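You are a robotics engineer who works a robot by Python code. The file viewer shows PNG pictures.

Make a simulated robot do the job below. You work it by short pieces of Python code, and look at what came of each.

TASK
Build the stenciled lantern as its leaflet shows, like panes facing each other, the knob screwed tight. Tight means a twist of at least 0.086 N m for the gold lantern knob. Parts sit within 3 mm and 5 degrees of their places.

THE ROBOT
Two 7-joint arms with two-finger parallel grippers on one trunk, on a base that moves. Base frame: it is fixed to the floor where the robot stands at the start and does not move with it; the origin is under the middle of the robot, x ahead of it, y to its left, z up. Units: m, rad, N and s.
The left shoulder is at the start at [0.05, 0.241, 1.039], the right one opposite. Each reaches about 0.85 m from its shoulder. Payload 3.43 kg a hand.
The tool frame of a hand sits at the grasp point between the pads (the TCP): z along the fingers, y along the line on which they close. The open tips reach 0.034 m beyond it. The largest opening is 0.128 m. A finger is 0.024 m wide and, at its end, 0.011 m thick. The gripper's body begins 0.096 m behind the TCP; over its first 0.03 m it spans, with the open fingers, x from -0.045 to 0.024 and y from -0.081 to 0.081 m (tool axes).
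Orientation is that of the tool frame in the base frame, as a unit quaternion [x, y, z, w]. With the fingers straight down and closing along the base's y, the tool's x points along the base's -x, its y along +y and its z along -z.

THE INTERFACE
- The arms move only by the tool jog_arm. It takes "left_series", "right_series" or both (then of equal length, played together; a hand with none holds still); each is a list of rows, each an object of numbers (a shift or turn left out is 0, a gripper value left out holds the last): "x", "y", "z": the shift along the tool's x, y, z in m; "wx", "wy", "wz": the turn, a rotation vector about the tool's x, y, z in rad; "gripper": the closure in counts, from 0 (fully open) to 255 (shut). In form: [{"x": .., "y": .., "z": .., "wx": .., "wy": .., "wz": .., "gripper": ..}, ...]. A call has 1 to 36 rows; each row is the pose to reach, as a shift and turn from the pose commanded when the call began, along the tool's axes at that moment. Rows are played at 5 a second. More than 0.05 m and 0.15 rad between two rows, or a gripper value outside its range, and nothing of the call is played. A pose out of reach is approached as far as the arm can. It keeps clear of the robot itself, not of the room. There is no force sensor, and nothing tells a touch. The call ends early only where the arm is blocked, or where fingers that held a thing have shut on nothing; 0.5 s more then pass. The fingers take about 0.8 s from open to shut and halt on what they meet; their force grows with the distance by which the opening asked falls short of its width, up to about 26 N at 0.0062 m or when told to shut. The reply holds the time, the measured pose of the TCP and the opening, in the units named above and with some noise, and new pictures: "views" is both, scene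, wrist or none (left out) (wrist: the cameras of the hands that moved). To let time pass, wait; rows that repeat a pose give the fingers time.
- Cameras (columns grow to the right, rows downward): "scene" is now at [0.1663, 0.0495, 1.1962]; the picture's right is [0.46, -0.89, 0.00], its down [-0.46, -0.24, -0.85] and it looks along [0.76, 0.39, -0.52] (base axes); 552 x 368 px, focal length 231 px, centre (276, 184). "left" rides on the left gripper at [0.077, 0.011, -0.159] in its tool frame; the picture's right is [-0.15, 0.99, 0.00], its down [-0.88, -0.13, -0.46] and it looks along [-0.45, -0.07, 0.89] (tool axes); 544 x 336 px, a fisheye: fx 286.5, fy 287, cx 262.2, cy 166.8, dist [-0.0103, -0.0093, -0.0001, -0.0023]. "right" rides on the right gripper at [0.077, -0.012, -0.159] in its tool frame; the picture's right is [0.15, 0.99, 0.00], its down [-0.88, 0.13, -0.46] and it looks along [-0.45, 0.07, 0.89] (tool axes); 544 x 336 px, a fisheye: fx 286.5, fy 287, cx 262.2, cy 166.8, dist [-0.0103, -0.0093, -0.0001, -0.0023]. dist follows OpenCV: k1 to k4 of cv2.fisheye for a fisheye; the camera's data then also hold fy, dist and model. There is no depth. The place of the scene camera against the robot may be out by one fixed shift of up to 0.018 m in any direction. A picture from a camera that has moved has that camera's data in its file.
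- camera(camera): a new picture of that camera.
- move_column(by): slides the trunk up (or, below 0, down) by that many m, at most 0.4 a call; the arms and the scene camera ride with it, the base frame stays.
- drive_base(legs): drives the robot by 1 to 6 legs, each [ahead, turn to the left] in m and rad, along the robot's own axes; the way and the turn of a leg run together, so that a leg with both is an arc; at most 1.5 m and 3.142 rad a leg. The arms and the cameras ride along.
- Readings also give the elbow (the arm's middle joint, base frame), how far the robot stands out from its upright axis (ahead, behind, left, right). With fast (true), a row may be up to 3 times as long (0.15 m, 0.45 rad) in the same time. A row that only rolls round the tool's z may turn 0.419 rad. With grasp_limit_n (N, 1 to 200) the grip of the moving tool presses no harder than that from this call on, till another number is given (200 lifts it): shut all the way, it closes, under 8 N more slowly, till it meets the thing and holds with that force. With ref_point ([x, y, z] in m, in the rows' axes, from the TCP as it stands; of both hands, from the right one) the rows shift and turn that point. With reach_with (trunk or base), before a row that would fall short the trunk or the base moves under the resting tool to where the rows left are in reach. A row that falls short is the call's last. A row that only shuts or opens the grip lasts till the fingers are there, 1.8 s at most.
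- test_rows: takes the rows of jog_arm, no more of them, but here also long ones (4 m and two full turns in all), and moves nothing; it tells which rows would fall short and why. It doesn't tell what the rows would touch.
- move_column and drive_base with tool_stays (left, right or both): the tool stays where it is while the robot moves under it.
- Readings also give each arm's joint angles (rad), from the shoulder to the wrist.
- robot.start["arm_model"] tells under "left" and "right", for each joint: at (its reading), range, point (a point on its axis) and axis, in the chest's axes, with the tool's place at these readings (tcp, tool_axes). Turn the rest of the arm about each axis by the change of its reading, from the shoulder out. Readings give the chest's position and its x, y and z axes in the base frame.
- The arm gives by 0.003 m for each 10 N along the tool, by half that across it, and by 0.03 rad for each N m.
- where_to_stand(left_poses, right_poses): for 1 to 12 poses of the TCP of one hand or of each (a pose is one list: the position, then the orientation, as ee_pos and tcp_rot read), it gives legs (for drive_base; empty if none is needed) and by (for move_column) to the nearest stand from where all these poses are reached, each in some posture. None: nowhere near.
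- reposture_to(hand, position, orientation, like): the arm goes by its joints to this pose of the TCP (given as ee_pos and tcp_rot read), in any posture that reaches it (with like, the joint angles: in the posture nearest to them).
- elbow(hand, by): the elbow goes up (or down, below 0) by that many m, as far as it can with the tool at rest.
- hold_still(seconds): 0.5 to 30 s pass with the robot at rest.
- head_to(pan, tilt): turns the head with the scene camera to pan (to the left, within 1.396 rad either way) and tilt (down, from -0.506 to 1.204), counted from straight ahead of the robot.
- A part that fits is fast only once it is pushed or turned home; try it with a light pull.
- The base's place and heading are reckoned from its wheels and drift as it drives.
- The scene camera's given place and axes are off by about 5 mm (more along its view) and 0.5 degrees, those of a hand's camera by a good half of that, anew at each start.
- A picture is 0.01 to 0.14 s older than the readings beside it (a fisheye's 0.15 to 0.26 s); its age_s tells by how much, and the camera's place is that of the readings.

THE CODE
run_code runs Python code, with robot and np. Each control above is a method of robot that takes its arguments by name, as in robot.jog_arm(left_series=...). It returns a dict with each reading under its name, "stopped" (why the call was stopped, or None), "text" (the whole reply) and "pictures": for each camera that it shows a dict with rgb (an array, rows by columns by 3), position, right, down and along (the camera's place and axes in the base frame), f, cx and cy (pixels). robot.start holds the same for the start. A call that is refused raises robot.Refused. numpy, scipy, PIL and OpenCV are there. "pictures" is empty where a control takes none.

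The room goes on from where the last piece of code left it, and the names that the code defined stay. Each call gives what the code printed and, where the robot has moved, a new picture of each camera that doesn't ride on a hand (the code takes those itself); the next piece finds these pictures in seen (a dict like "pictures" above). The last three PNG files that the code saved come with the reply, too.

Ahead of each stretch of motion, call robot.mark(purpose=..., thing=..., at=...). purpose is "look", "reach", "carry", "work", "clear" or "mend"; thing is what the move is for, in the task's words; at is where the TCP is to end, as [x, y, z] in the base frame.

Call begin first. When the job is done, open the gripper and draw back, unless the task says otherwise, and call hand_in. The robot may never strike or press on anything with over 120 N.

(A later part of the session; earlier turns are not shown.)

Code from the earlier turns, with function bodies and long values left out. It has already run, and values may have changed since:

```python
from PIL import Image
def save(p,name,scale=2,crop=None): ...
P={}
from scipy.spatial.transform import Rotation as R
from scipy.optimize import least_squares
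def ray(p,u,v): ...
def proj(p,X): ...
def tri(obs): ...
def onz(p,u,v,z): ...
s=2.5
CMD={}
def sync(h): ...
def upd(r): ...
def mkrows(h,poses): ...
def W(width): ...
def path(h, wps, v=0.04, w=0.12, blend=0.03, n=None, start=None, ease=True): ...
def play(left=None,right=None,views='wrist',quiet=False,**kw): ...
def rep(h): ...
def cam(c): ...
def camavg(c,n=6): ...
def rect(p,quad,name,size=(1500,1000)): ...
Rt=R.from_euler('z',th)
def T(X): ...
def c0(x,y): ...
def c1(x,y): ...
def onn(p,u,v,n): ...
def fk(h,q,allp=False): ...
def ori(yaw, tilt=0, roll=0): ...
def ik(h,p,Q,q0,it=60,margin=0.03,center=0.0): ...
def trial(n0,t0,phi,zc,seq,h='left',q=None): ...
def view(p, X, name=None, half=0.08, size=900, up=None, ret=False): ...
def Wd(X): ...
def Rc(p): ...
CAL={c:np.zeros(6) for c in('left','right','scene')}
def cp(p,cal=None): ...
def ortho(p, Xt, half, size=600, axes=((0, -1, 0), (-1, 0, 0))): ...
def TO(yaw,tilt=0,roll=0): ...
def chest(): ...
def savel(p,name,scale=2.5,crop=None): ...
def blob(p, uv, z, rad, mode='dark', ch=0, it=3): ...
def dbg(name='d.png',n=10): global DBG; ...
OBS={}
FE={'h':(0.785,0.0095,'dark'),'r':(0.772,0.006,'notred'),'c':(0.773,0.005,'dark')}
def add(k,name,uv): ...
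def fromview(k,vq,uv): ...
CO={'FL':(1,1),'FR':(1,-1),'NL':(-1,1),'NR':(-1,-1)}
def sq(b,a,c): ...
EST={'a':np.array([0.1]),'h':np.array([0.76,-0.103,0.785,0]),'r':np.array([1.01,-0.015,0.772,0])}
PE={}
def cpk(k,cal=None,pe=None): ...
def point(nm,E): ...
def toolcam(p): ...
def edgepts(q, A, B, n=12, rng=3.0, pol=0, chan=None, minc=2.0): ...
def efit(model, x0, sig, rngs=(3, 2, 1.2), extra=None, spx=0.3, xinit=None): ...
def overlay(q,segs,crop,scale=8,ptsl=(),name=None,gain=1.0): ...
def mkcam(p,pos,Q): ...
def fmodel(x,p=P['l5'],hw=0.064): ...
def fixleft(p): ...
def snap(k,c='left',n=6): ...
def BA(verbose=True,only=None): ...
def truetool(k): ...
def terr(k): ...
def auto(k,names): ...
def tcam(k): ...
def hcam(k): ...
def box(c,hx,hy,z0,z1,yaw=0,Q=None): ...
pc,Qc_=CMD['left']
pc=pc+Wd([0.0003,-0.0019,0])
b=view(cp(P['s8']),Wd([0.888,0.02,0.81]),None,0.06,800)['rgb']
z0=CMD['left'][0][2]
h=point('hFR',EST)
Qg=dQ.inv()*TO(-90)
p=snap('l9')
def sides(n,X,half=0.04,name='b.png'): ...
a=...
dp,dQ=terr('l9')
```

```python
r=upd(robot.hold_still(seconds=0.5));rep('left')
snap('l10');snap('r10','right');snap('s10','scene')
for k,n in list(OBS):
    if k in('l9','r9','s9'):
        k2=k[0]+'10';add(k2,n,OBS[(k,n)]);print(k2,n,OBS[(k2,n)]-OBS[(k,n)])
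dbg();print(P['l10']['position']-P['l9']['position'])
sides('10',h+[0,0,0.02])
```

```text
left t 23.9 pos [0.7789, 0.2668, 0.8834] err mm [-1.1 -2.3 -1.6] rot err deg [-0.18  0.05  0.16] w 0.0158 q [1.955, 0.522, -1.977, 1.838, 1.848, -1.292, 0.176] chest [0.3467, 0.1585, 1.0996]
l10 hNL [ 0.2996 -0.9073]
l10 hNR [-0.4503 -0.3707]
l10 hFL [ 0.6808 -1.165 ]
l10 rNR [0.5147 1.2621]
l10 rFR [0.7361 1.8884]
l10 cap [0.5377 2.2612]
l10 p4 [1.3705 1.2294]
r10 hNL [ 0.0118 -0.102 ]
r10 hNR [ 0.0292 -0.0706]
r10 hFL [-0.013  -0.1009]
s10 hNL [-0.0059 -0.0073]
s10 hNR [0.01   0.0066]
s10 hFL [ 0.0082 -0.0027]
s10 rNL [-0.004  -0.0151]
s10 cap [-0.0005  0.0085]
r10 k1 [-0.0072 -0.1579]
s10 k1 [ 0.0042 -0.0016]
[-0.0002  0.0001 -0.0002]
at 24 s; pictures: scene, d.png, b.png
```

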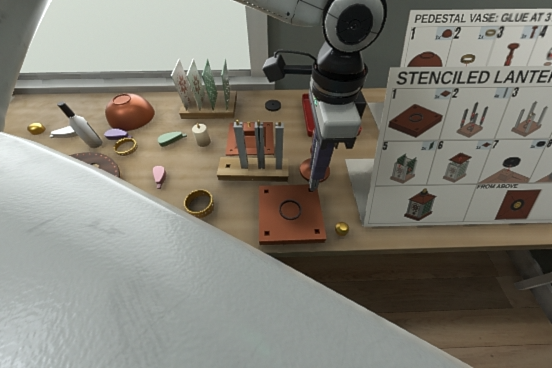

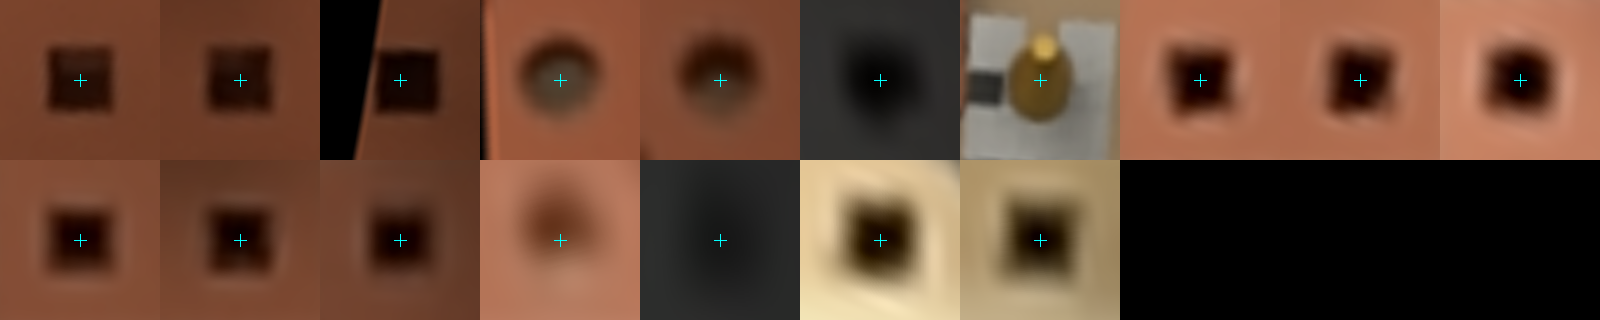

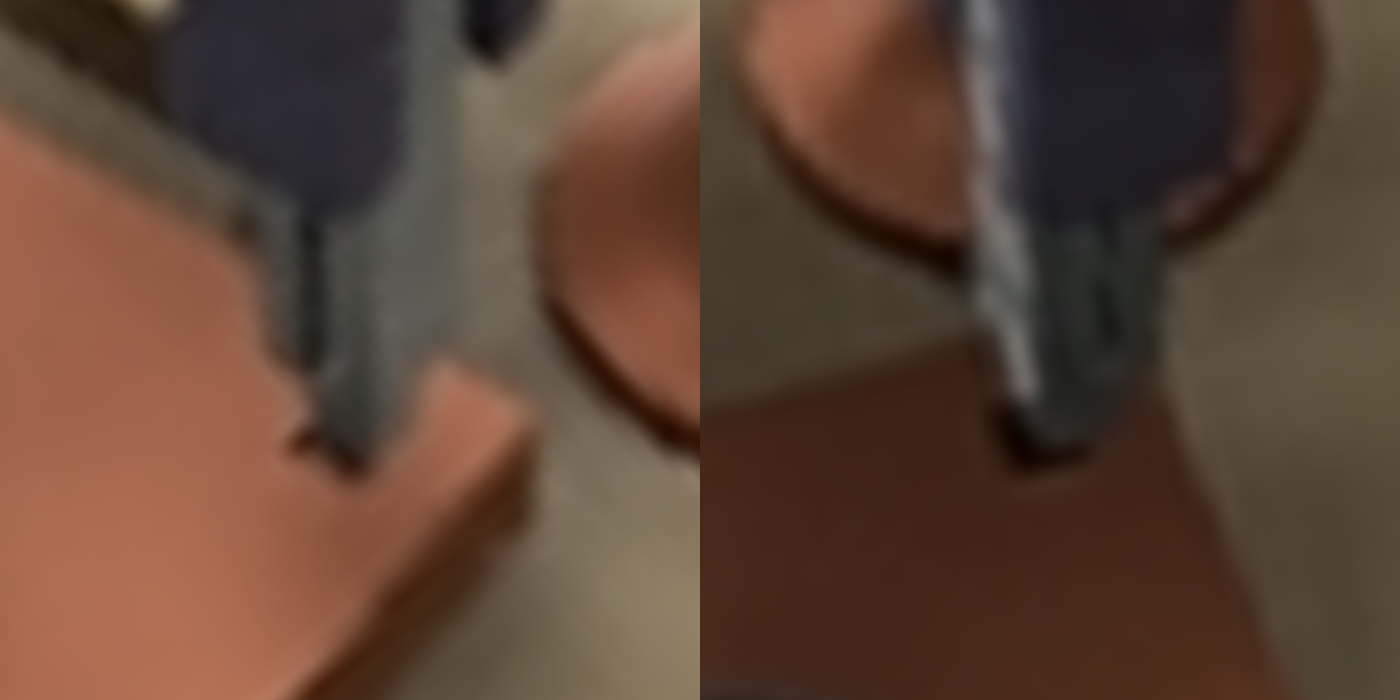

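```python
import inspect
LOOSE={'l5','l6','l8','l9'}
def prior(k):
    if k in LOOSE: return np.r_[[.004]*3,[.012]*3]
    return np.r_[[.0008]*3,[.002]*3] if k[0]=='l' else np.r_[[.0004]*3,[.001]*3]
def BA(verbose=True,only=None,free=None):
    for k,nm in OBS:
        if not(nm[-2:] in CO and nm[:-2] in EST) and nm not in EST:
            EST[nm]=T(tri([(cpk(kk),*OBS[(kk,n)]) for kk,n in OBS if n==nm])[0])
    ks=only or sorted({k for k,n in OBS})
    items=([('E',n,EST[n]) for n in(free or [])] if only else [('C',c,CAL[c]) for c in('right','scene')]+[('E',n,EST[n]) for n in EST])+[('P',k,PE.get(k,np.zeros(6))) for k in ks]
    x0=np.concatenate([v for _,_,v in items]);by={k:[n for kk,n in OBS if kk==k] for k in ks}
    def un(x):
        D={'C':dict(CAL),'E':dict(EST),'P':{}};i=0
        for t,n,v in items: D[t][n]=x[i:i+len(v)];i+=len(v)
        return D
    def f(x,det=False):
        D=un(x);res=[];dd={}
        for k in ks:
            q=cpk(k,D['C'],D['P']);X=Wd(np.array([point(n,D['E']) for n in by[k]]))
            e=proj(q,X)-np.array([OBS[(k,n)] for n in by[k]]);dd[k]=e
            res.append((e/np.array([{'h':0.12,'r':0.2,'k':0.15}.get(n[0],0.35) for n in by[k]])[:,None]).ravel())
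            res.append(D['P'][k]/prior(k))
        for c in('right','scene'): res.append(D['C'][c]/(np.r_[[0.01]*3,[0.009]*3] if c=='scene' else np.r_[[0.004]*3,[0.008]*3]))
        res.append((D['E']['a']-0.1)/0.0003)
        return dd if det else np.concatenate(res)
    r=least_squares(f,x0,x_scale=1e-3,loss='soft_l1',f_scale=2);D=un(r.x);CAL.update(D['C']);EST.update(D['E']);PE.update(D['P'])
    if verbose:
        print('cost',round(r.cost,1),len(r.fun)-len(r.x))
        if not only or free: print({n:EST[n] for n in (free or EST)})
        for k,e in f(r.x,True).items(): print(k,len(e),'rms px',np.sqrt((e**2).mean()).round(2),(PE[k]*1e3).round(1))
def sqhole(k,n,yaw=0,sides_=(0,1,2,3),hs=None):
    q=tcam(k);X=onz(q,*OBS[(k,n)],point(n,EST)[2]) if (k,n) in OBS else point(n,EST)
    def m(x):
        o=[]
        for i in sides_:
            Q=R.from_euler('z',yaw+i*np.pi/2);c=X+[x[0],x[1],0]
            o.append((q,c+Q.apply([x[2],-.0022,0]),c+Q.apply([x[2],.0022,0]),dict(n=5,chan=[1,0,0])))
        return o
    x,sd,ms,info=efit(m,[0,0,hs or .005],[.003,.003,1e-5 if hs else .001],rngs=(2,1.2))
    OBS[(k,n)]=proj(q,X+[x[0],x[1],0])[0];return (x*1e3).round(2),info
for n in('hNL','hNR'): print(sqhole('l10',n))
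print(sqhole('l10','hFL',sides_=(0,2,3),hs=0.005));print(sqhole('l9','hFL',sides_=(0,2,3),hs=0.005))
BA();dp,dQ=terr('l10')
def postsegs(x,hw=0.008,L=0.13,tw=0.0042,tl=0.014):
    Q=R.from_rotvec(x[3:6]);return box(x[:3],hw,hw,0,L,Q=Q)+box(x[:3],tw,tw,-tl,0,Q=Q)
x=np.r_[T(truetool('l10')[0])-[0,0,0.084],0,0,0]
def around(k,X,w,hh=None):
    u=proj(tcam(k),X)[0];hh=hh or w;return (int(u[0])-w,int(u[1])-hh,int(u[0])+w,int(u[1])+hh)
a=overlay(tcam('l10'),postsegs(x),(230,95,295,225),8,gain=1.3);b=overlay(tcam('r10'),postsegs(x),around('r10',x[:3]+[0,0,.03],30,40),13);c=overlay(tcam('s10'),postsegs(x),around('s10',x[:3]+[0,0,.03],20,40),13,gain=1.5)
Image.fromarray(np.hstack([a,b,c])).save('a.png')
```

```text
(array([ 0.13, -0.05,  5.07]), [(5, -0.01), (5, 0.01), (5, -0.03), (5, 0.02)])
(array([0.13, 0.1 , 5.03]), [(5, -0.0), (5, 0.0), (5, -0.02), (5, 0.06)])
(array([-0.25, -1.16,  5.  ]), [(4, 0.03), (5, 0.04), (5, -0.03)])
(array([-0.19, -0.2 ,  5.  ]), [(5, 0.13), (5, 0.11), (5, -0.0)])
cost 35.0 184
{'a': array([0.1001]), 'h': array([ 0.7595, -0.1069,  0.7807,  0.0015]), 'r': array([ 1.0073, -0.0149,  0.7611, -0.008 ]), 'cap': array([ 1.1519, -0.0819,  0.7659]), 'p1': array([0.8893, 0.0362, 0.9107]), 'p2': array([ 0.8866, -0.0053,  0.911 ]), 'p3': array([ 0.8842, -0.0466,  0.9113]), 'p4': array([ 0.8814, -0.0882,  0.9102]), 'k1': array([0.8901, 0.036 , 0.7774])}
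l10 7 rms px 0.05 [-0.3  0.  -0.3 -0.1 -0.5  1.7]
l3 11 rms px 0.12 [ 0.2 -0.2  0.8  1.  -0.4 -1.6]
l5 11 rms px 0.1 [  0.4   1.4  -1.7 -13.3   7.4   9.8]
l6 6 rms px 0.05 [ 1.5  0.4  3.2 -1.4  0.2 -1.1]
l8 6 rms px 0.05 [ 0.9  0.7 -2.7 -1.2 -2.7  1.2]
l9 7 rms px 0.11 [-0.   0.4 -0.2 -0.5 -1.1 -6.7]
r10 4 rms px 0.03 [-0.  -0.1  0.  -0.1  0.1 -0.1]
r3 8 rms px 0.17 [ 0.1  0.4 -0.1  0.4 -0.2  0. ]
r8 5 rms px 0.05 [-0.  -0.1  0.1 -0.1 -0.  -0.1]
r9 4 rms px 0.03 [-0.  -0.1 -0.  -0.2  0.1  0.1]
s10 6 rms px 0.06 [ 0.  -0.1  0.  -0.  -0.1 -0.4]
s3 9 rms px 0.19 [ 0.   0.4 -0.1  0.1 -0.3  0.3]
s4 8 rms px 0.15 [-0.  -0.1  0.  -0.2  0.1  0.3]
s8 7 rms px 0.19 [ 0.  -0.1  0.  -0.2  0.1  0.2]
s9 6 rms px 0.06 [-0.  -0.   0.   0.1 -0.1 -0.4]
l10 true TCP [ 0.8076 -0.1588  0.8836] true-cmd mm [-2.4 -1.6 -1.4] deg [-0.18  0.17  0.06] | ee-cmd [-2.1 -1.5 -1.6] camtool-cmd [-2.3 -1.6 -1.1] [-0.16  0.2  -0.04]
at 24 s; pictures: a.png
```

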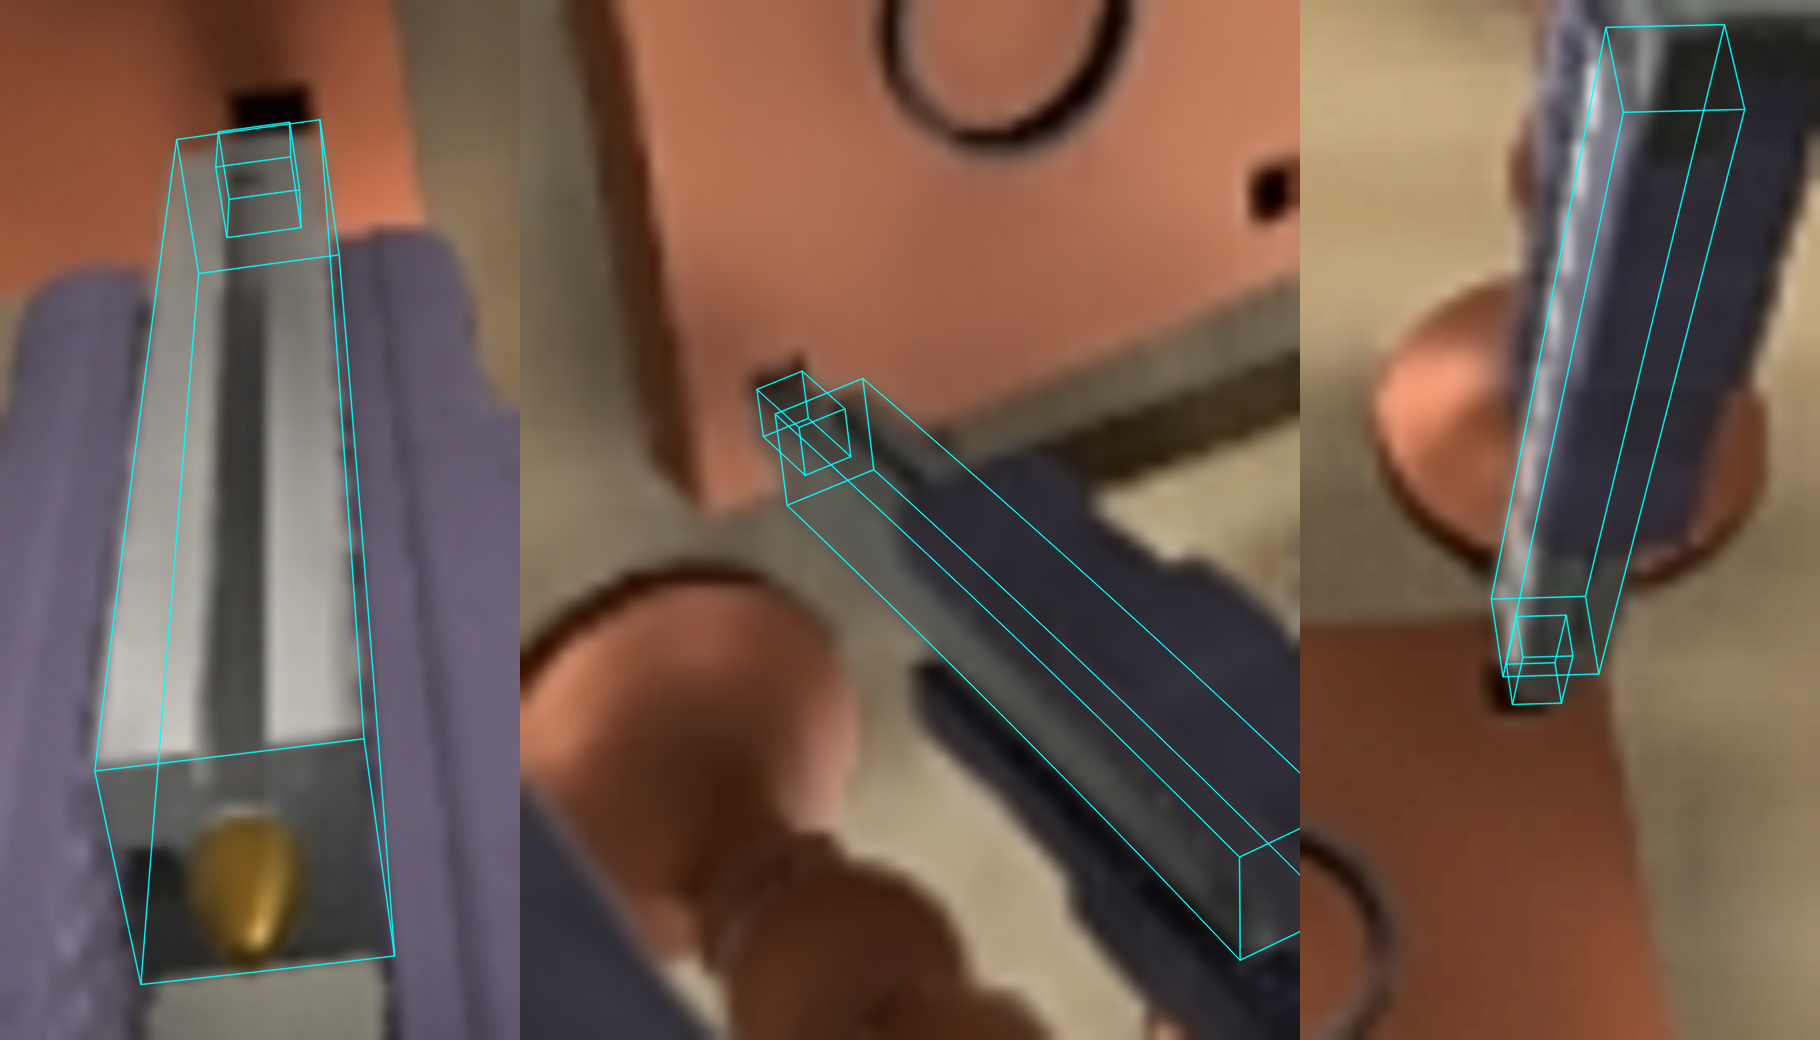

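```python
def postedges(q,x,hw,L,zr=(0.003,0.125),top=True,bot=True,n=14,mid=True):
    Q=R.from_rotvec(x[3:6]);o=Q.inv().apply(q['position']-x[:3]);F=lambda v:x[:3]+Q.apply(v);out=[]
    N=[(1,0),(0,1),(-1,0),(0,-1)]
    vis=q.get('_vis')
    if vis is None: vis=q['_vis']=[o[0]*a+o[1]*b>hw+0.012 for a,b in N]
    for i in range(4):
        j=(i+1)%4;c=(np.array(N[i])+N[j])*hw
        if vis[i]!=vis[j] or (mid and vis[i] and vis[j]): out.append((q,F([*c,zr[0]]),F([*c,zr[1]]),dict(n=n)))
        a=np.array(N[i])*hw;b=np.array(N[j])*hw
        for sg in(-1,1):
            if vis[i] and bot: out.append((q,F([*(a+sg*.5*b),0]),F([*(a+sg*.75*b),0]),dict(n=3)))
            if top and vis[i]: out.append((q,F([*(a+sg*.45*b),L]),F([*(a+sg*.8*b),L]),dict(n=3)))
    return out
qs=[tcam(k) for k in('l10','r10','s10','r8')]
m=lambda x:sum([postedges(q,x,x[6],x[7]) for q in qs],[])
x4,sd,ms,info=efit(m,[*EST['p4'][:2],0.7774,0,0,-0.06,0.008,0.13],[.002,.002,.0003,.01,.01,.05,.0005,.003],rngs=(1.5,1,1))
print(x4,sd*1e3)
def fitheld(n,x0,L,name='a.png',side=True):
    ql,qr,qs_=[tcam(c+n) for c in 'lrs']
    def m(x):
        o=postedges(ql,x,0.008,L,n=20)
        if side: o+=postedges(qr,x,0.008,L,(0.002,0.024),False,False,6,False)+postedges(qs_,x,0.008,L,(0.002,0.024),False,False,5,False)
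        return o
    x,sd,ms,info=efit(m,x0,[.002,.002,.001,.005,.005,.005],rngs=(2,1.2,1))
    print('post',x[:3],np.degrees(x[3:]),'sd',(sd*1e3).round(2),info)
    mm=m(x);pl=lambda q:[a[1] for a,b in zip(ms,mm) if b[0] is q]
    sg=postsegs(x,L=L)
    a=overlay(ql,sg,(230,95,295,225),8,pl(ql),gain=1.3);b=overlay(qr,sg,around('r'+n,x[:3]+[0,0,.01],15,20),26,pl(qr));c=overlay(qs_,sg,around('s'+n,x[:3]+[0,0,.01],10,20),26,pl(qs_),gain=1.5)
    Image.fromarray(np.hstack([a,b,c])).save(name)
    return x
x=fitheld('10',x+[0,-0.0005,0,-.003,.003,0],x4[7])
tip=x[:3]+R.from_rotvec(x[3:]).apply([0,0,-0.014]);print('tip-hole',(tip-point('hFR',EST))*1e3)
```

```text
[ 0.8815 -0.0883  0.7781 -0.0007 -0.0014 -0.0494  0.0079  0.129 ] [ 0.1516  0.1139  0.3643  1.0665  1.557  10.5301  0.0379  0.4657]
post [ 0.8073 -0.1599  0.8002] [-0.5326  0.0841  0.0994] sd [0.11 0.16 0.52 2.16 1.13 4.98] [(20, -0.05), (20, -0.08), (3, 0.24), (3, -0.08), (3, 0.54), (3, -0.05), (4, -0.19), (6, -0.07), (5, 0.36), (5, -0.12)]
tip-hole [-2.3503 -3.1571  5.5149]
at 24 s; pictures: a.png
```

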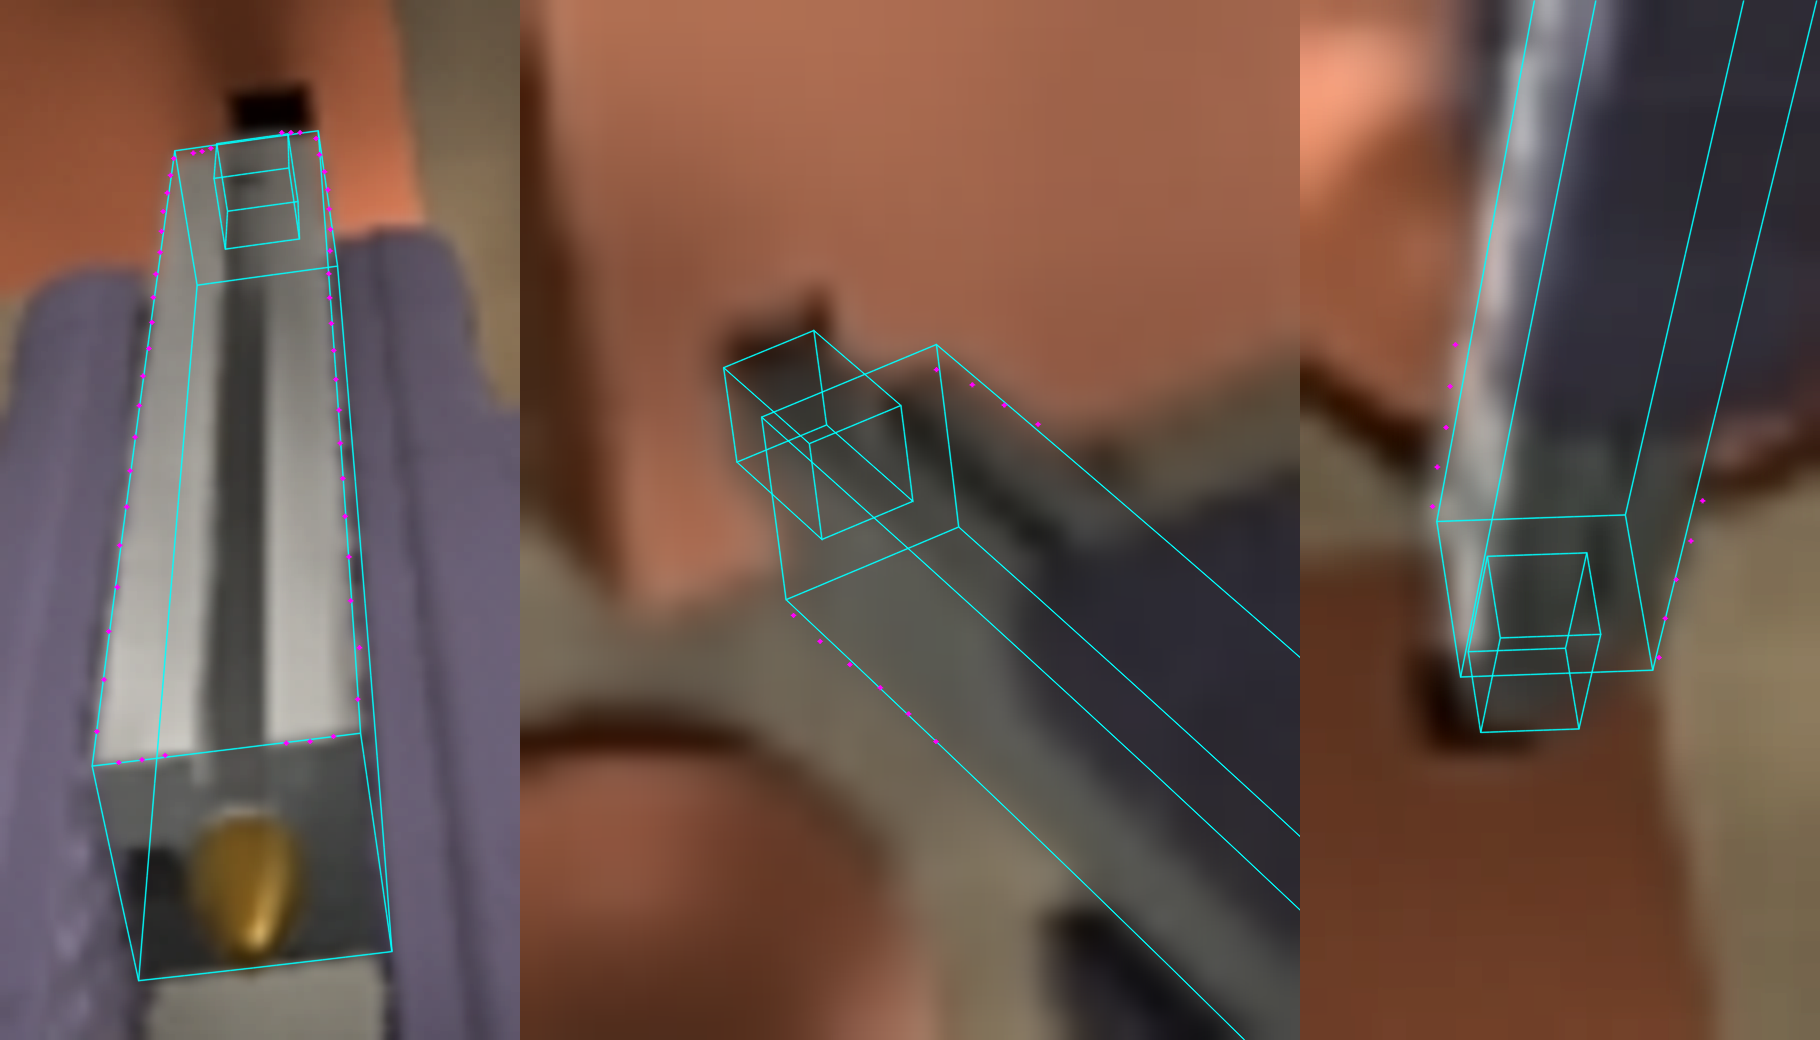

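```python
def corr(Xcur,Xgoal,rv=(0,0,0)):
    # command that moves held point Xcur (table frame) to Xgoal, turning by rv (table axes) about it
    p,Q=CMD['left'];dR=R.from_rotvec(Wd(rv));return Wd(Xgoal)+dR.apply(p-Wd(Xcur)),dR*Q
def settle(rows,n=2): return rows+[(rows[-1][0],rows[-1][1],None)]*n
NS=[10]
def snap3(lf=(),rf=(),sf=(),free=None,verbose=True):
    NS[0]+=1;n=str(NS[0]);ks=[]
    for c,f in(('left',lf),('right',rf),('scene',sf)):
        k=c[0]+n;snap(k,c)
        if c!='left' and c[0]+str(NS[0]-1) in PE: PE[k]=PE[c[0]+str(NS[0]-1)].copy()
        for nm in f:
            u=proj(tcam(k),point(nm,EST))[0];H_,W_=P[k]['rgb'].shape[:2];mg=14 if nm[0]=='h' else 7
            if not(mg<u[0]<W_-mg and mg<u[1]<H_-mg): continue
            auto(k,[nm])
            if c=='left' and nm[0]=='h': sqhole(k,nm,EST[nm[:-2]][3])
            if k not in ks: ks.append(k)
    if ks: BA(only=ks,free=free,verbose=verbose);dbg()
    terr('l'+n);return n
h=point('hFR',EST);LP=0.1295
pc,Qc_=corr(tip,h+[0,0,0.002],-x[3:]*[0.8,1,0])
r=play(left=settle(path('left',[(pc,Qc_)],n=2)))
n=snap3(['hNL','hNR','rFR','cap','p4'],['hNL','hNR','hFL','k1'],['hNL','hNR','hFL','k1'])
x=fitheld(n,np.r_[h+[0,0,0.016],0,0,0],LP)
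tip=x[:3]+R.from_rotvec(x[3:]).apply([0,0,-0.014]);print('tip-hole',(tip-h)*1e3)
```

```text
left t 24.7 pos [0.7795, 0.2728, 0.8821] err mm [-1.2  0.5  0.6] rot err deg [-0.16  0.2   0.16] w 0.0158 q [1.951, 0.525, -1.981, 1.833, 1.847, -1.297, 0.169] chest [0.3467, 0.1585, 1.0996]
cost 7.5 39
l11 5 rms px 0.08 [ 0.9 -0.1 -0.2 -1.5 -1.5  1. ]
r11 4 rms px 0.04 [-0.  -0.2  0.  -0.2  0.  -0.1]
s11 4 rms px 0.04 [ 0.  -0.   0.  -0.  -0.  -0.2]
l11 true TCP [ 0.8105 -0.1567  0.8814] true-cmd mm [-1.7 -1.9 -0.1] deg [-0.12  0.27  0.12] | ee-cmd [-0.8  1.   0.6] camtool-cmd [-2.6 -1.   0. ] [-0.01  0.3   0.06]
post [ 0.8101 -0.157   0.7983] [-0.192   0.1567  0.0405] sd [0.1  0.16 0.55 1.95 1.08 4.67] [(20, -0.01), (20, -0.03), (3, 0.06), (3, -0.07), (3, 0.44), (3, -0.01), (5, -0.07), (6, 0.22), (3, 0.24), (4, -0.33)]
tip-hole [ 0.4289 -0.1794  3.5633]
at 25 s; pictures: scene, d.png, a.png
```

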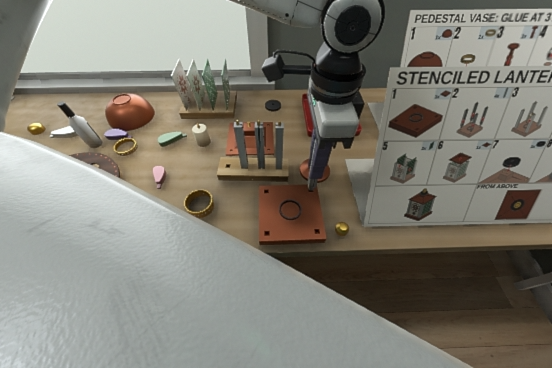

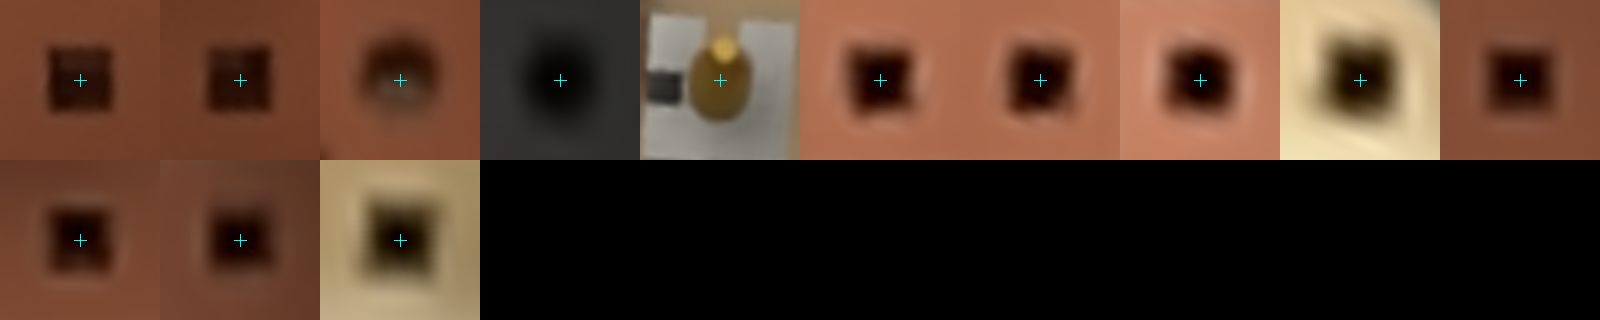

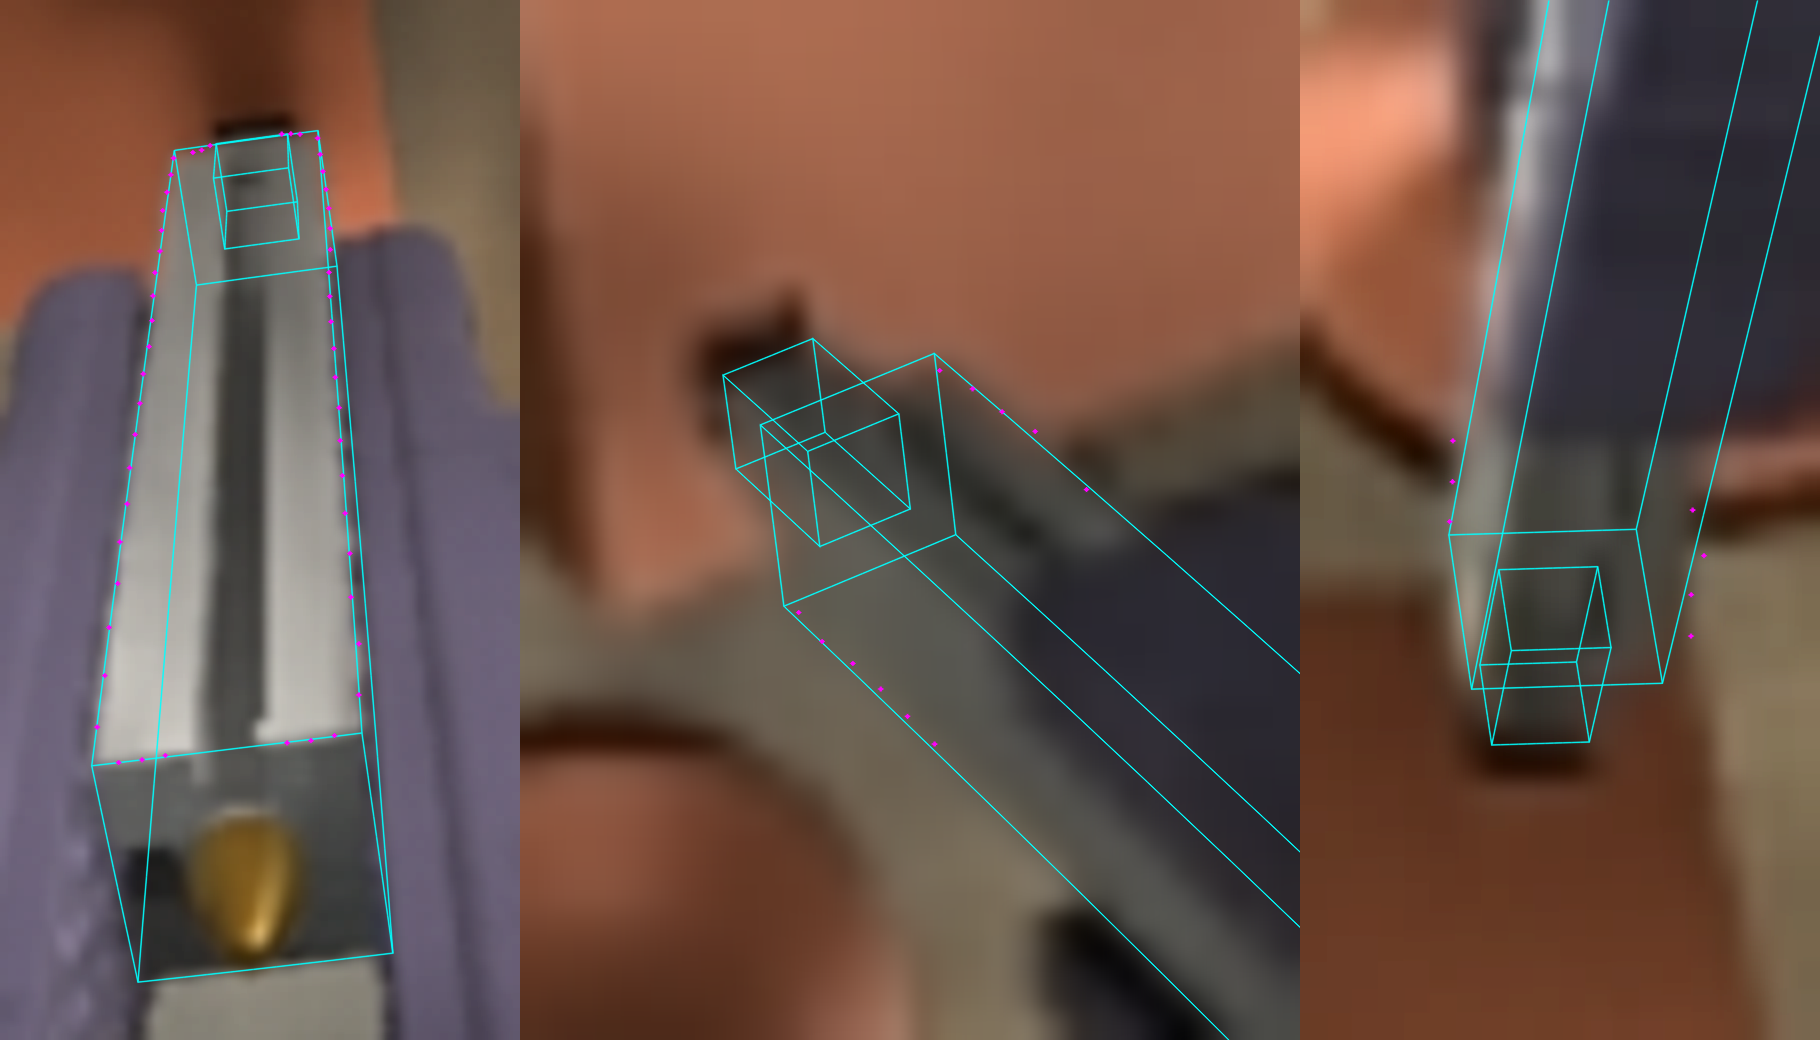

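```python
def inhand(n,x):
    p,Q=truetool('l'+n);return Q.inv().apply(Wd(x[:3])-p),Q.inv()*Rt*R.from_rotvec(x[3:6])
def fromhand(n,ih):
    p,Q=truetool('l'+n);return np.r_[T(p+Q.apply(ih[0])),(Rt.inv()*Q*ih[1]).as_rotvec()]
IH=inhand(n,x);print(IH[0])
pc,Qc_=corr(x[:3],h+[0,0,-0.005])
robot.mark(purpose='work',thing='first lantern post',at=pc.tolist())
r=play(left=settle(path('left',[(pc,Qc_)],v=0.004),1))
n=snap3(['hNL','hNR','rFR','cap','p4'],['hNL','hNR','hFL','k1'],['hNL','hNR','hFL','k1'])
x=fitheld(n,fromhand(n,IH),LP);print('shoulder-hole',(x[:3]-h)*1e3,inhand(n,x)[0])
```

```text
[-0.0007 -0.0003  0.0832]
left t 26.6 pos [0.7805, 0.2713, 0.8633] err mm [ 0.3 -0.9  4.4] rot err deg [-0.06  0.14  0.06] w 0.0158 q [1.913, 0.518, -1.997, 1.833, 1.805, -1.267, 0.182] chest [0.3462, 0.1583, 1.099]
cost 11.1 39
l12 5 rms px 0.15 [-0.6  0.1  0.7 -4.8 -1.1 -0.1]
r12 4 rms px 0.07 [-0.1  0.2  0.2  1.3  0.1 -0.6]
s12 4 rms px 0.04 [-0.  -0.  -0.  -0.   0.1 -0.2]
l12 true TCP [ 0.8101 -0.1557  0.8623] true-cmd mm [-1.6 -1.   3.3] deg [-0.2   0.1   0.03] | ee-cmd [-0.2 -0.9  4.4] camtool-cmd [-1.  -0.7  2.2] [0.07 0.01 0.03]
post [ 0.8099 -0.1567  0.7793] [-0.5629  0.0007 -0.0706] sd [0.11 0.14 0.47 1.62 1.09 4.56] [(20, 0.04), (20, -0.08), (3, -0.03), (3, -0.03), (3, 0.07), (3, -0.02), (6, -0.12), (6, -0.01), (4, 0.14), (4, 0.01)]
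shoulder-hole [ 0.2603  0.1583 -1.4177] [-0.0013 -0.0003  0.083 ]
at 27 s; pictures: scene, d.png, a.png
```

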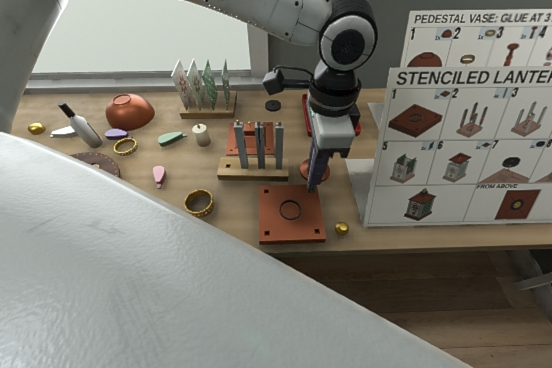

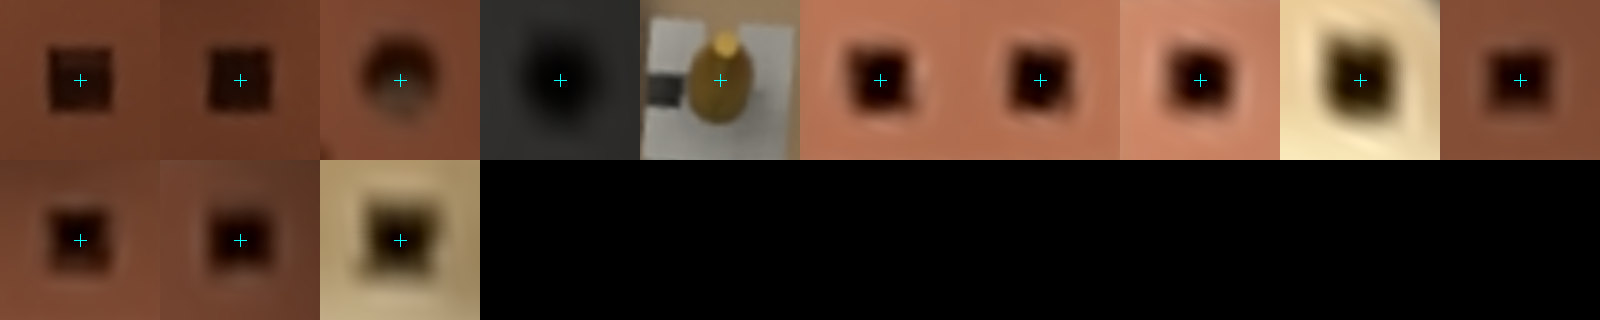

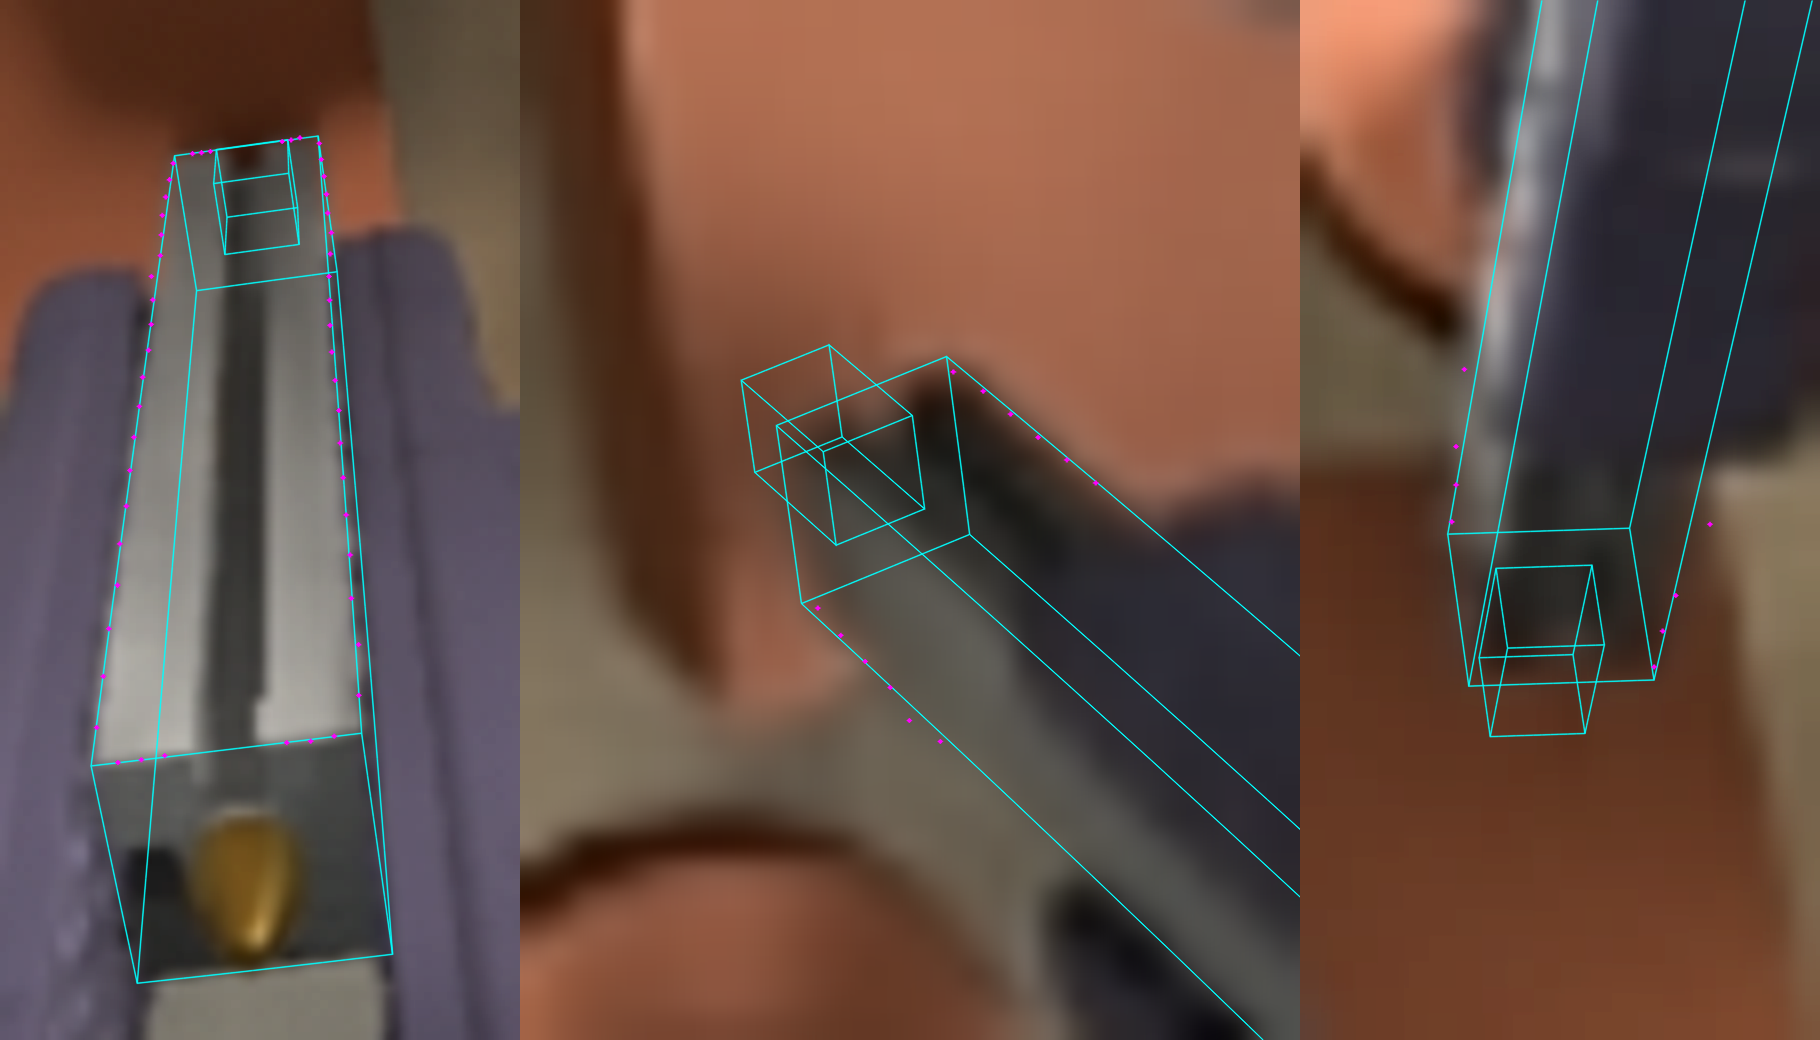

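```python
n0=n;pn=pc+[0,0,0.0036]
r=play(left=settle([(pc-[0,0,0.003],Qc_,None),(pc-[0,0,0.003],Qc_,None),(pn,Qc_,None),(pn+[0,0,0.003],Qc_,None)],2))
def pullcheck(n0,n,names):
    for nm in names:
        for c in 'lr':
            if (c+n,nm) in OBS and (c+n0,nm) in OBS: print(c,nm,(OBS[(c+n,nm)]-OBS[(c+n0,nm)]).round(2),end='; ')
    print('\nhand rise mm',(T(P['l'+n]['toolc'][0]-P['l'+n0]['toolc'][0])*1e3).round(1))
n=snap3(['hNL','hNR','rFR','cap','p4'],['hNL','hNR','hFL','k1'],['hNL','hNR','hFL','k1'])
pullcheck(n0,n,['hNL','hNR','hFL','k1','cap','p4'])
a=[overlay(P['l'+k],[],(130,60,310,160),5,gain=1.4) for k in(n0,n)]
b=[view(cpk('r'+k),Wd(h),None,0.05,900)['rgb'][200:700] for k in(n0,n)]
Image.fromarray(np.vstack([np.hstack(a),np.hstack(b)])).save('a.png')
```

```text
left t 27.9 pos [0.779, 0.2707, 0.8665] err mm [-1.2 -1.5  1. ] rot err deg [ 0.02 -0.17  0.06] w 0.0158 q [1.92, 0.522, -1.991, 1.841, 1.805, -1.274, 0.188] chest [0.3458, 0.1587, 1.1001]
cost 8.8 39
l13 5 rms px 0.06 [ 1.  -0.1 -0.6 -1.9 -0.5  1.4]
r13 4 rms px 0.05 [-0.   0.3  0.2  1.2  0.1 -0.4]
s13 4 rms px 0.05 [ 0.  -0.  -0.   0.   0.  -0.3]
l13 true TCP [ 0.8097 -0.156   0.8652] true-cmd mm [-2.  -1.3 -0.3] deg [-0.15 -0.15  0.05] | ee-cmd [-1.8 -0.7  1. ] camtool-cmd [-2.9 -0.4  0.1] [-0.04 -0.18 -0.03]
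l hNL [ 1.27 -0.39]; r hNL [ 0.01 -0.13]; l hNR [ 0.81 -1.19]; r hNR [ 0.05 -0.08]; r hFL [ 0.01 -0.14]; r k1 [ 0.03 -0.06]; l cap [-2.12 -0.43]; l p4 [-2.32 -1.57]; 
hand rise mm [-1.9  0.3  4.5]
at 28 s; pictures: scene, d.png, a.png
```

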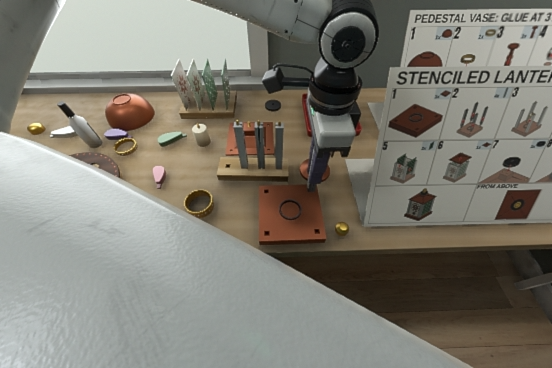

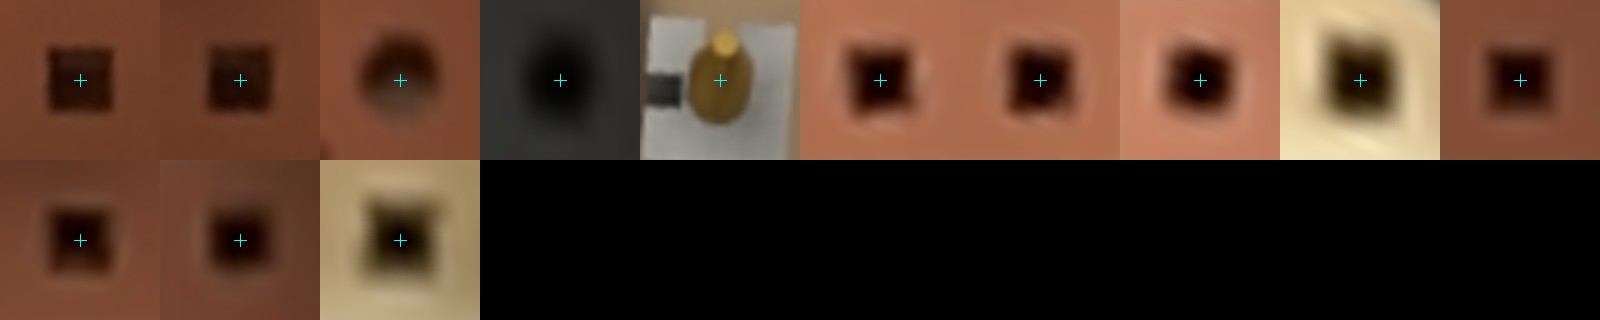

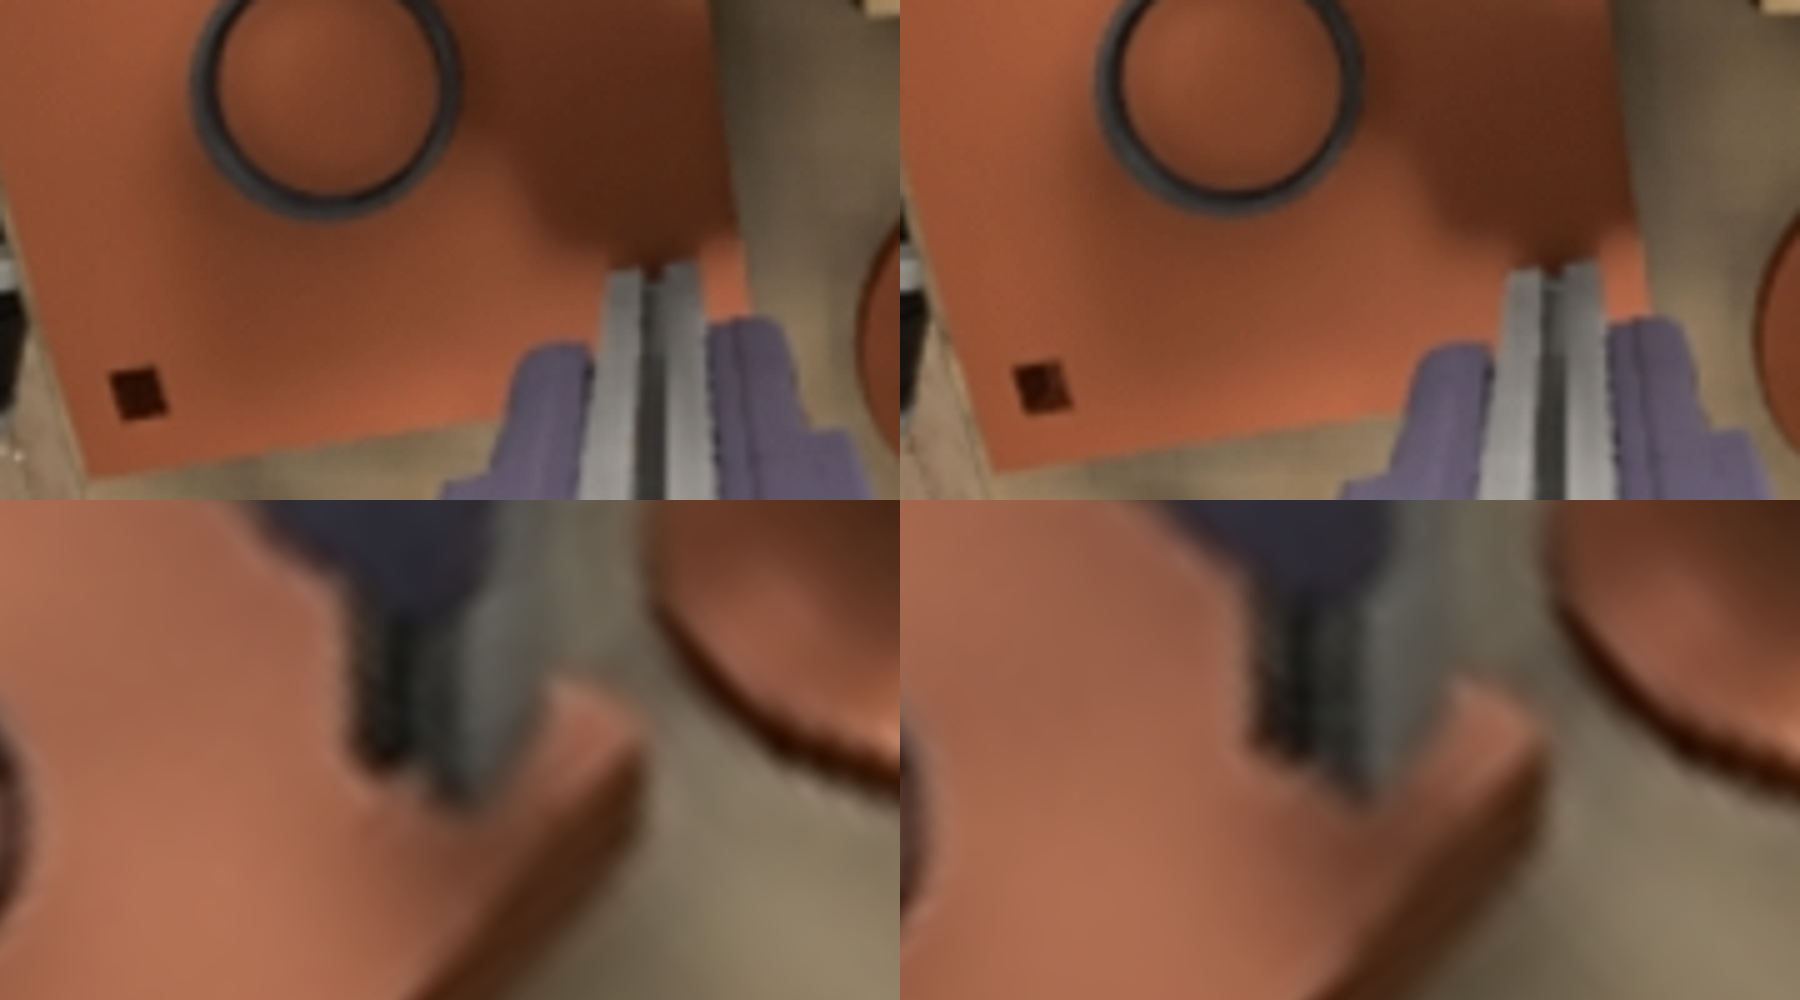

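```python
robot.mark(purpose='work',thing='first lantern post',at=pn.tolist())
rows=path('left',[(pn+[0,0,0.018],)],v=0.008)
rows+=path('left',[(pn-[0,0,0.011],)],v=0.005,start=rows[-1][:2])
r=play(left=settle(rows,2))
F1=(['hNL','hNR','rFR','cap','p4'],['hNL','hNR','hFL','k1'],['hNL','hNR','hFL','k1'])
n1=snap3(*F1);pullcheck(n0,n1,['hNL','hNR','hFL','k1','cap','p4'])
x=fitheld(n1,fromhand(n1,IH),LP);print('shoulder-hole',(x[:3]-h)*1e3,inhand(n1,x)[0])
def pinpx(k): return blob(P[k],(260.5,205),truetool(k)[0][2]+0.05,0.0065,'gold')
print([pinpx('l'+k) for k in('11','12','13',n1)])
```

```text
left t 30.8 pos [0.7829, 0.268, 0.8674] err mm [ 2.7 -4.2 15.9] rot err deg [-0.14 -1.14  0.16] w 0.0158 q [1.923, 0.517, -1.993, 1.834, 1.798, -1.264, 0.188] chest [0.3447, 0.1572, 1.0986]
cost 10.3 39
l14 5 rms px 0.06 [-0.  -0.9 -0.7 -1.6 -0.6  1.1]
r14 4 rms px 0.09 [-0.3  0.4  0.1  1.1  1.   0.5]
s14 4 rms px 0.04 [-0.1 -0.1  0.1 -0.2  0.2 -0.2]
l14 true TCP [ 0.8114 -0.1601  0.8673] true-cmd mm [-0.3 -5.4 15.7] deg [-0.88 -0.89  0.07] | ee-cmd [ 0.2 -5.  15.9] camtool-cmd [ 0.1 -4.3 16.3] [-0.78 -0.91  0.01]
l hNL [-2.71 -4.86]; r hNL [-0.04  0.38]; l hNR [-2.96 -5.94]; r hNR [-0.13  0.36]; r hFL [-0.18  0.34]; r k1 [-0.06  0.23]; l cap [-6.34 -5.23]; l p4 [-6.93 -9.67]; 
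hand rise mm [ 1.1 -3.6  6.7]
post [ 0.8125 -0.1589  0.7878] [ 0.2578 -0.9207 -0.0028] sd [0.12 0.4  1.44 6.21 1.55 4.93] [(20, 0.12), (20, -0.07), (3, 0.16), (0, None), (3, 0.41), (0, None), (3, 0.33), (5, 0.44), (1, -0.16), (4, -0.08)]
shoulder-hole [ 2.8917 -2.0259  7.1371] [ 0.0018 -0.0004  0.0794]
[array([261.037 , 206.3214]), array([261.0226, 206.3307]), array([261.0847, 206.3409]), array([261.6139, 220.4383])]
at 31 s; pictures: scene, d.png, a.png
```

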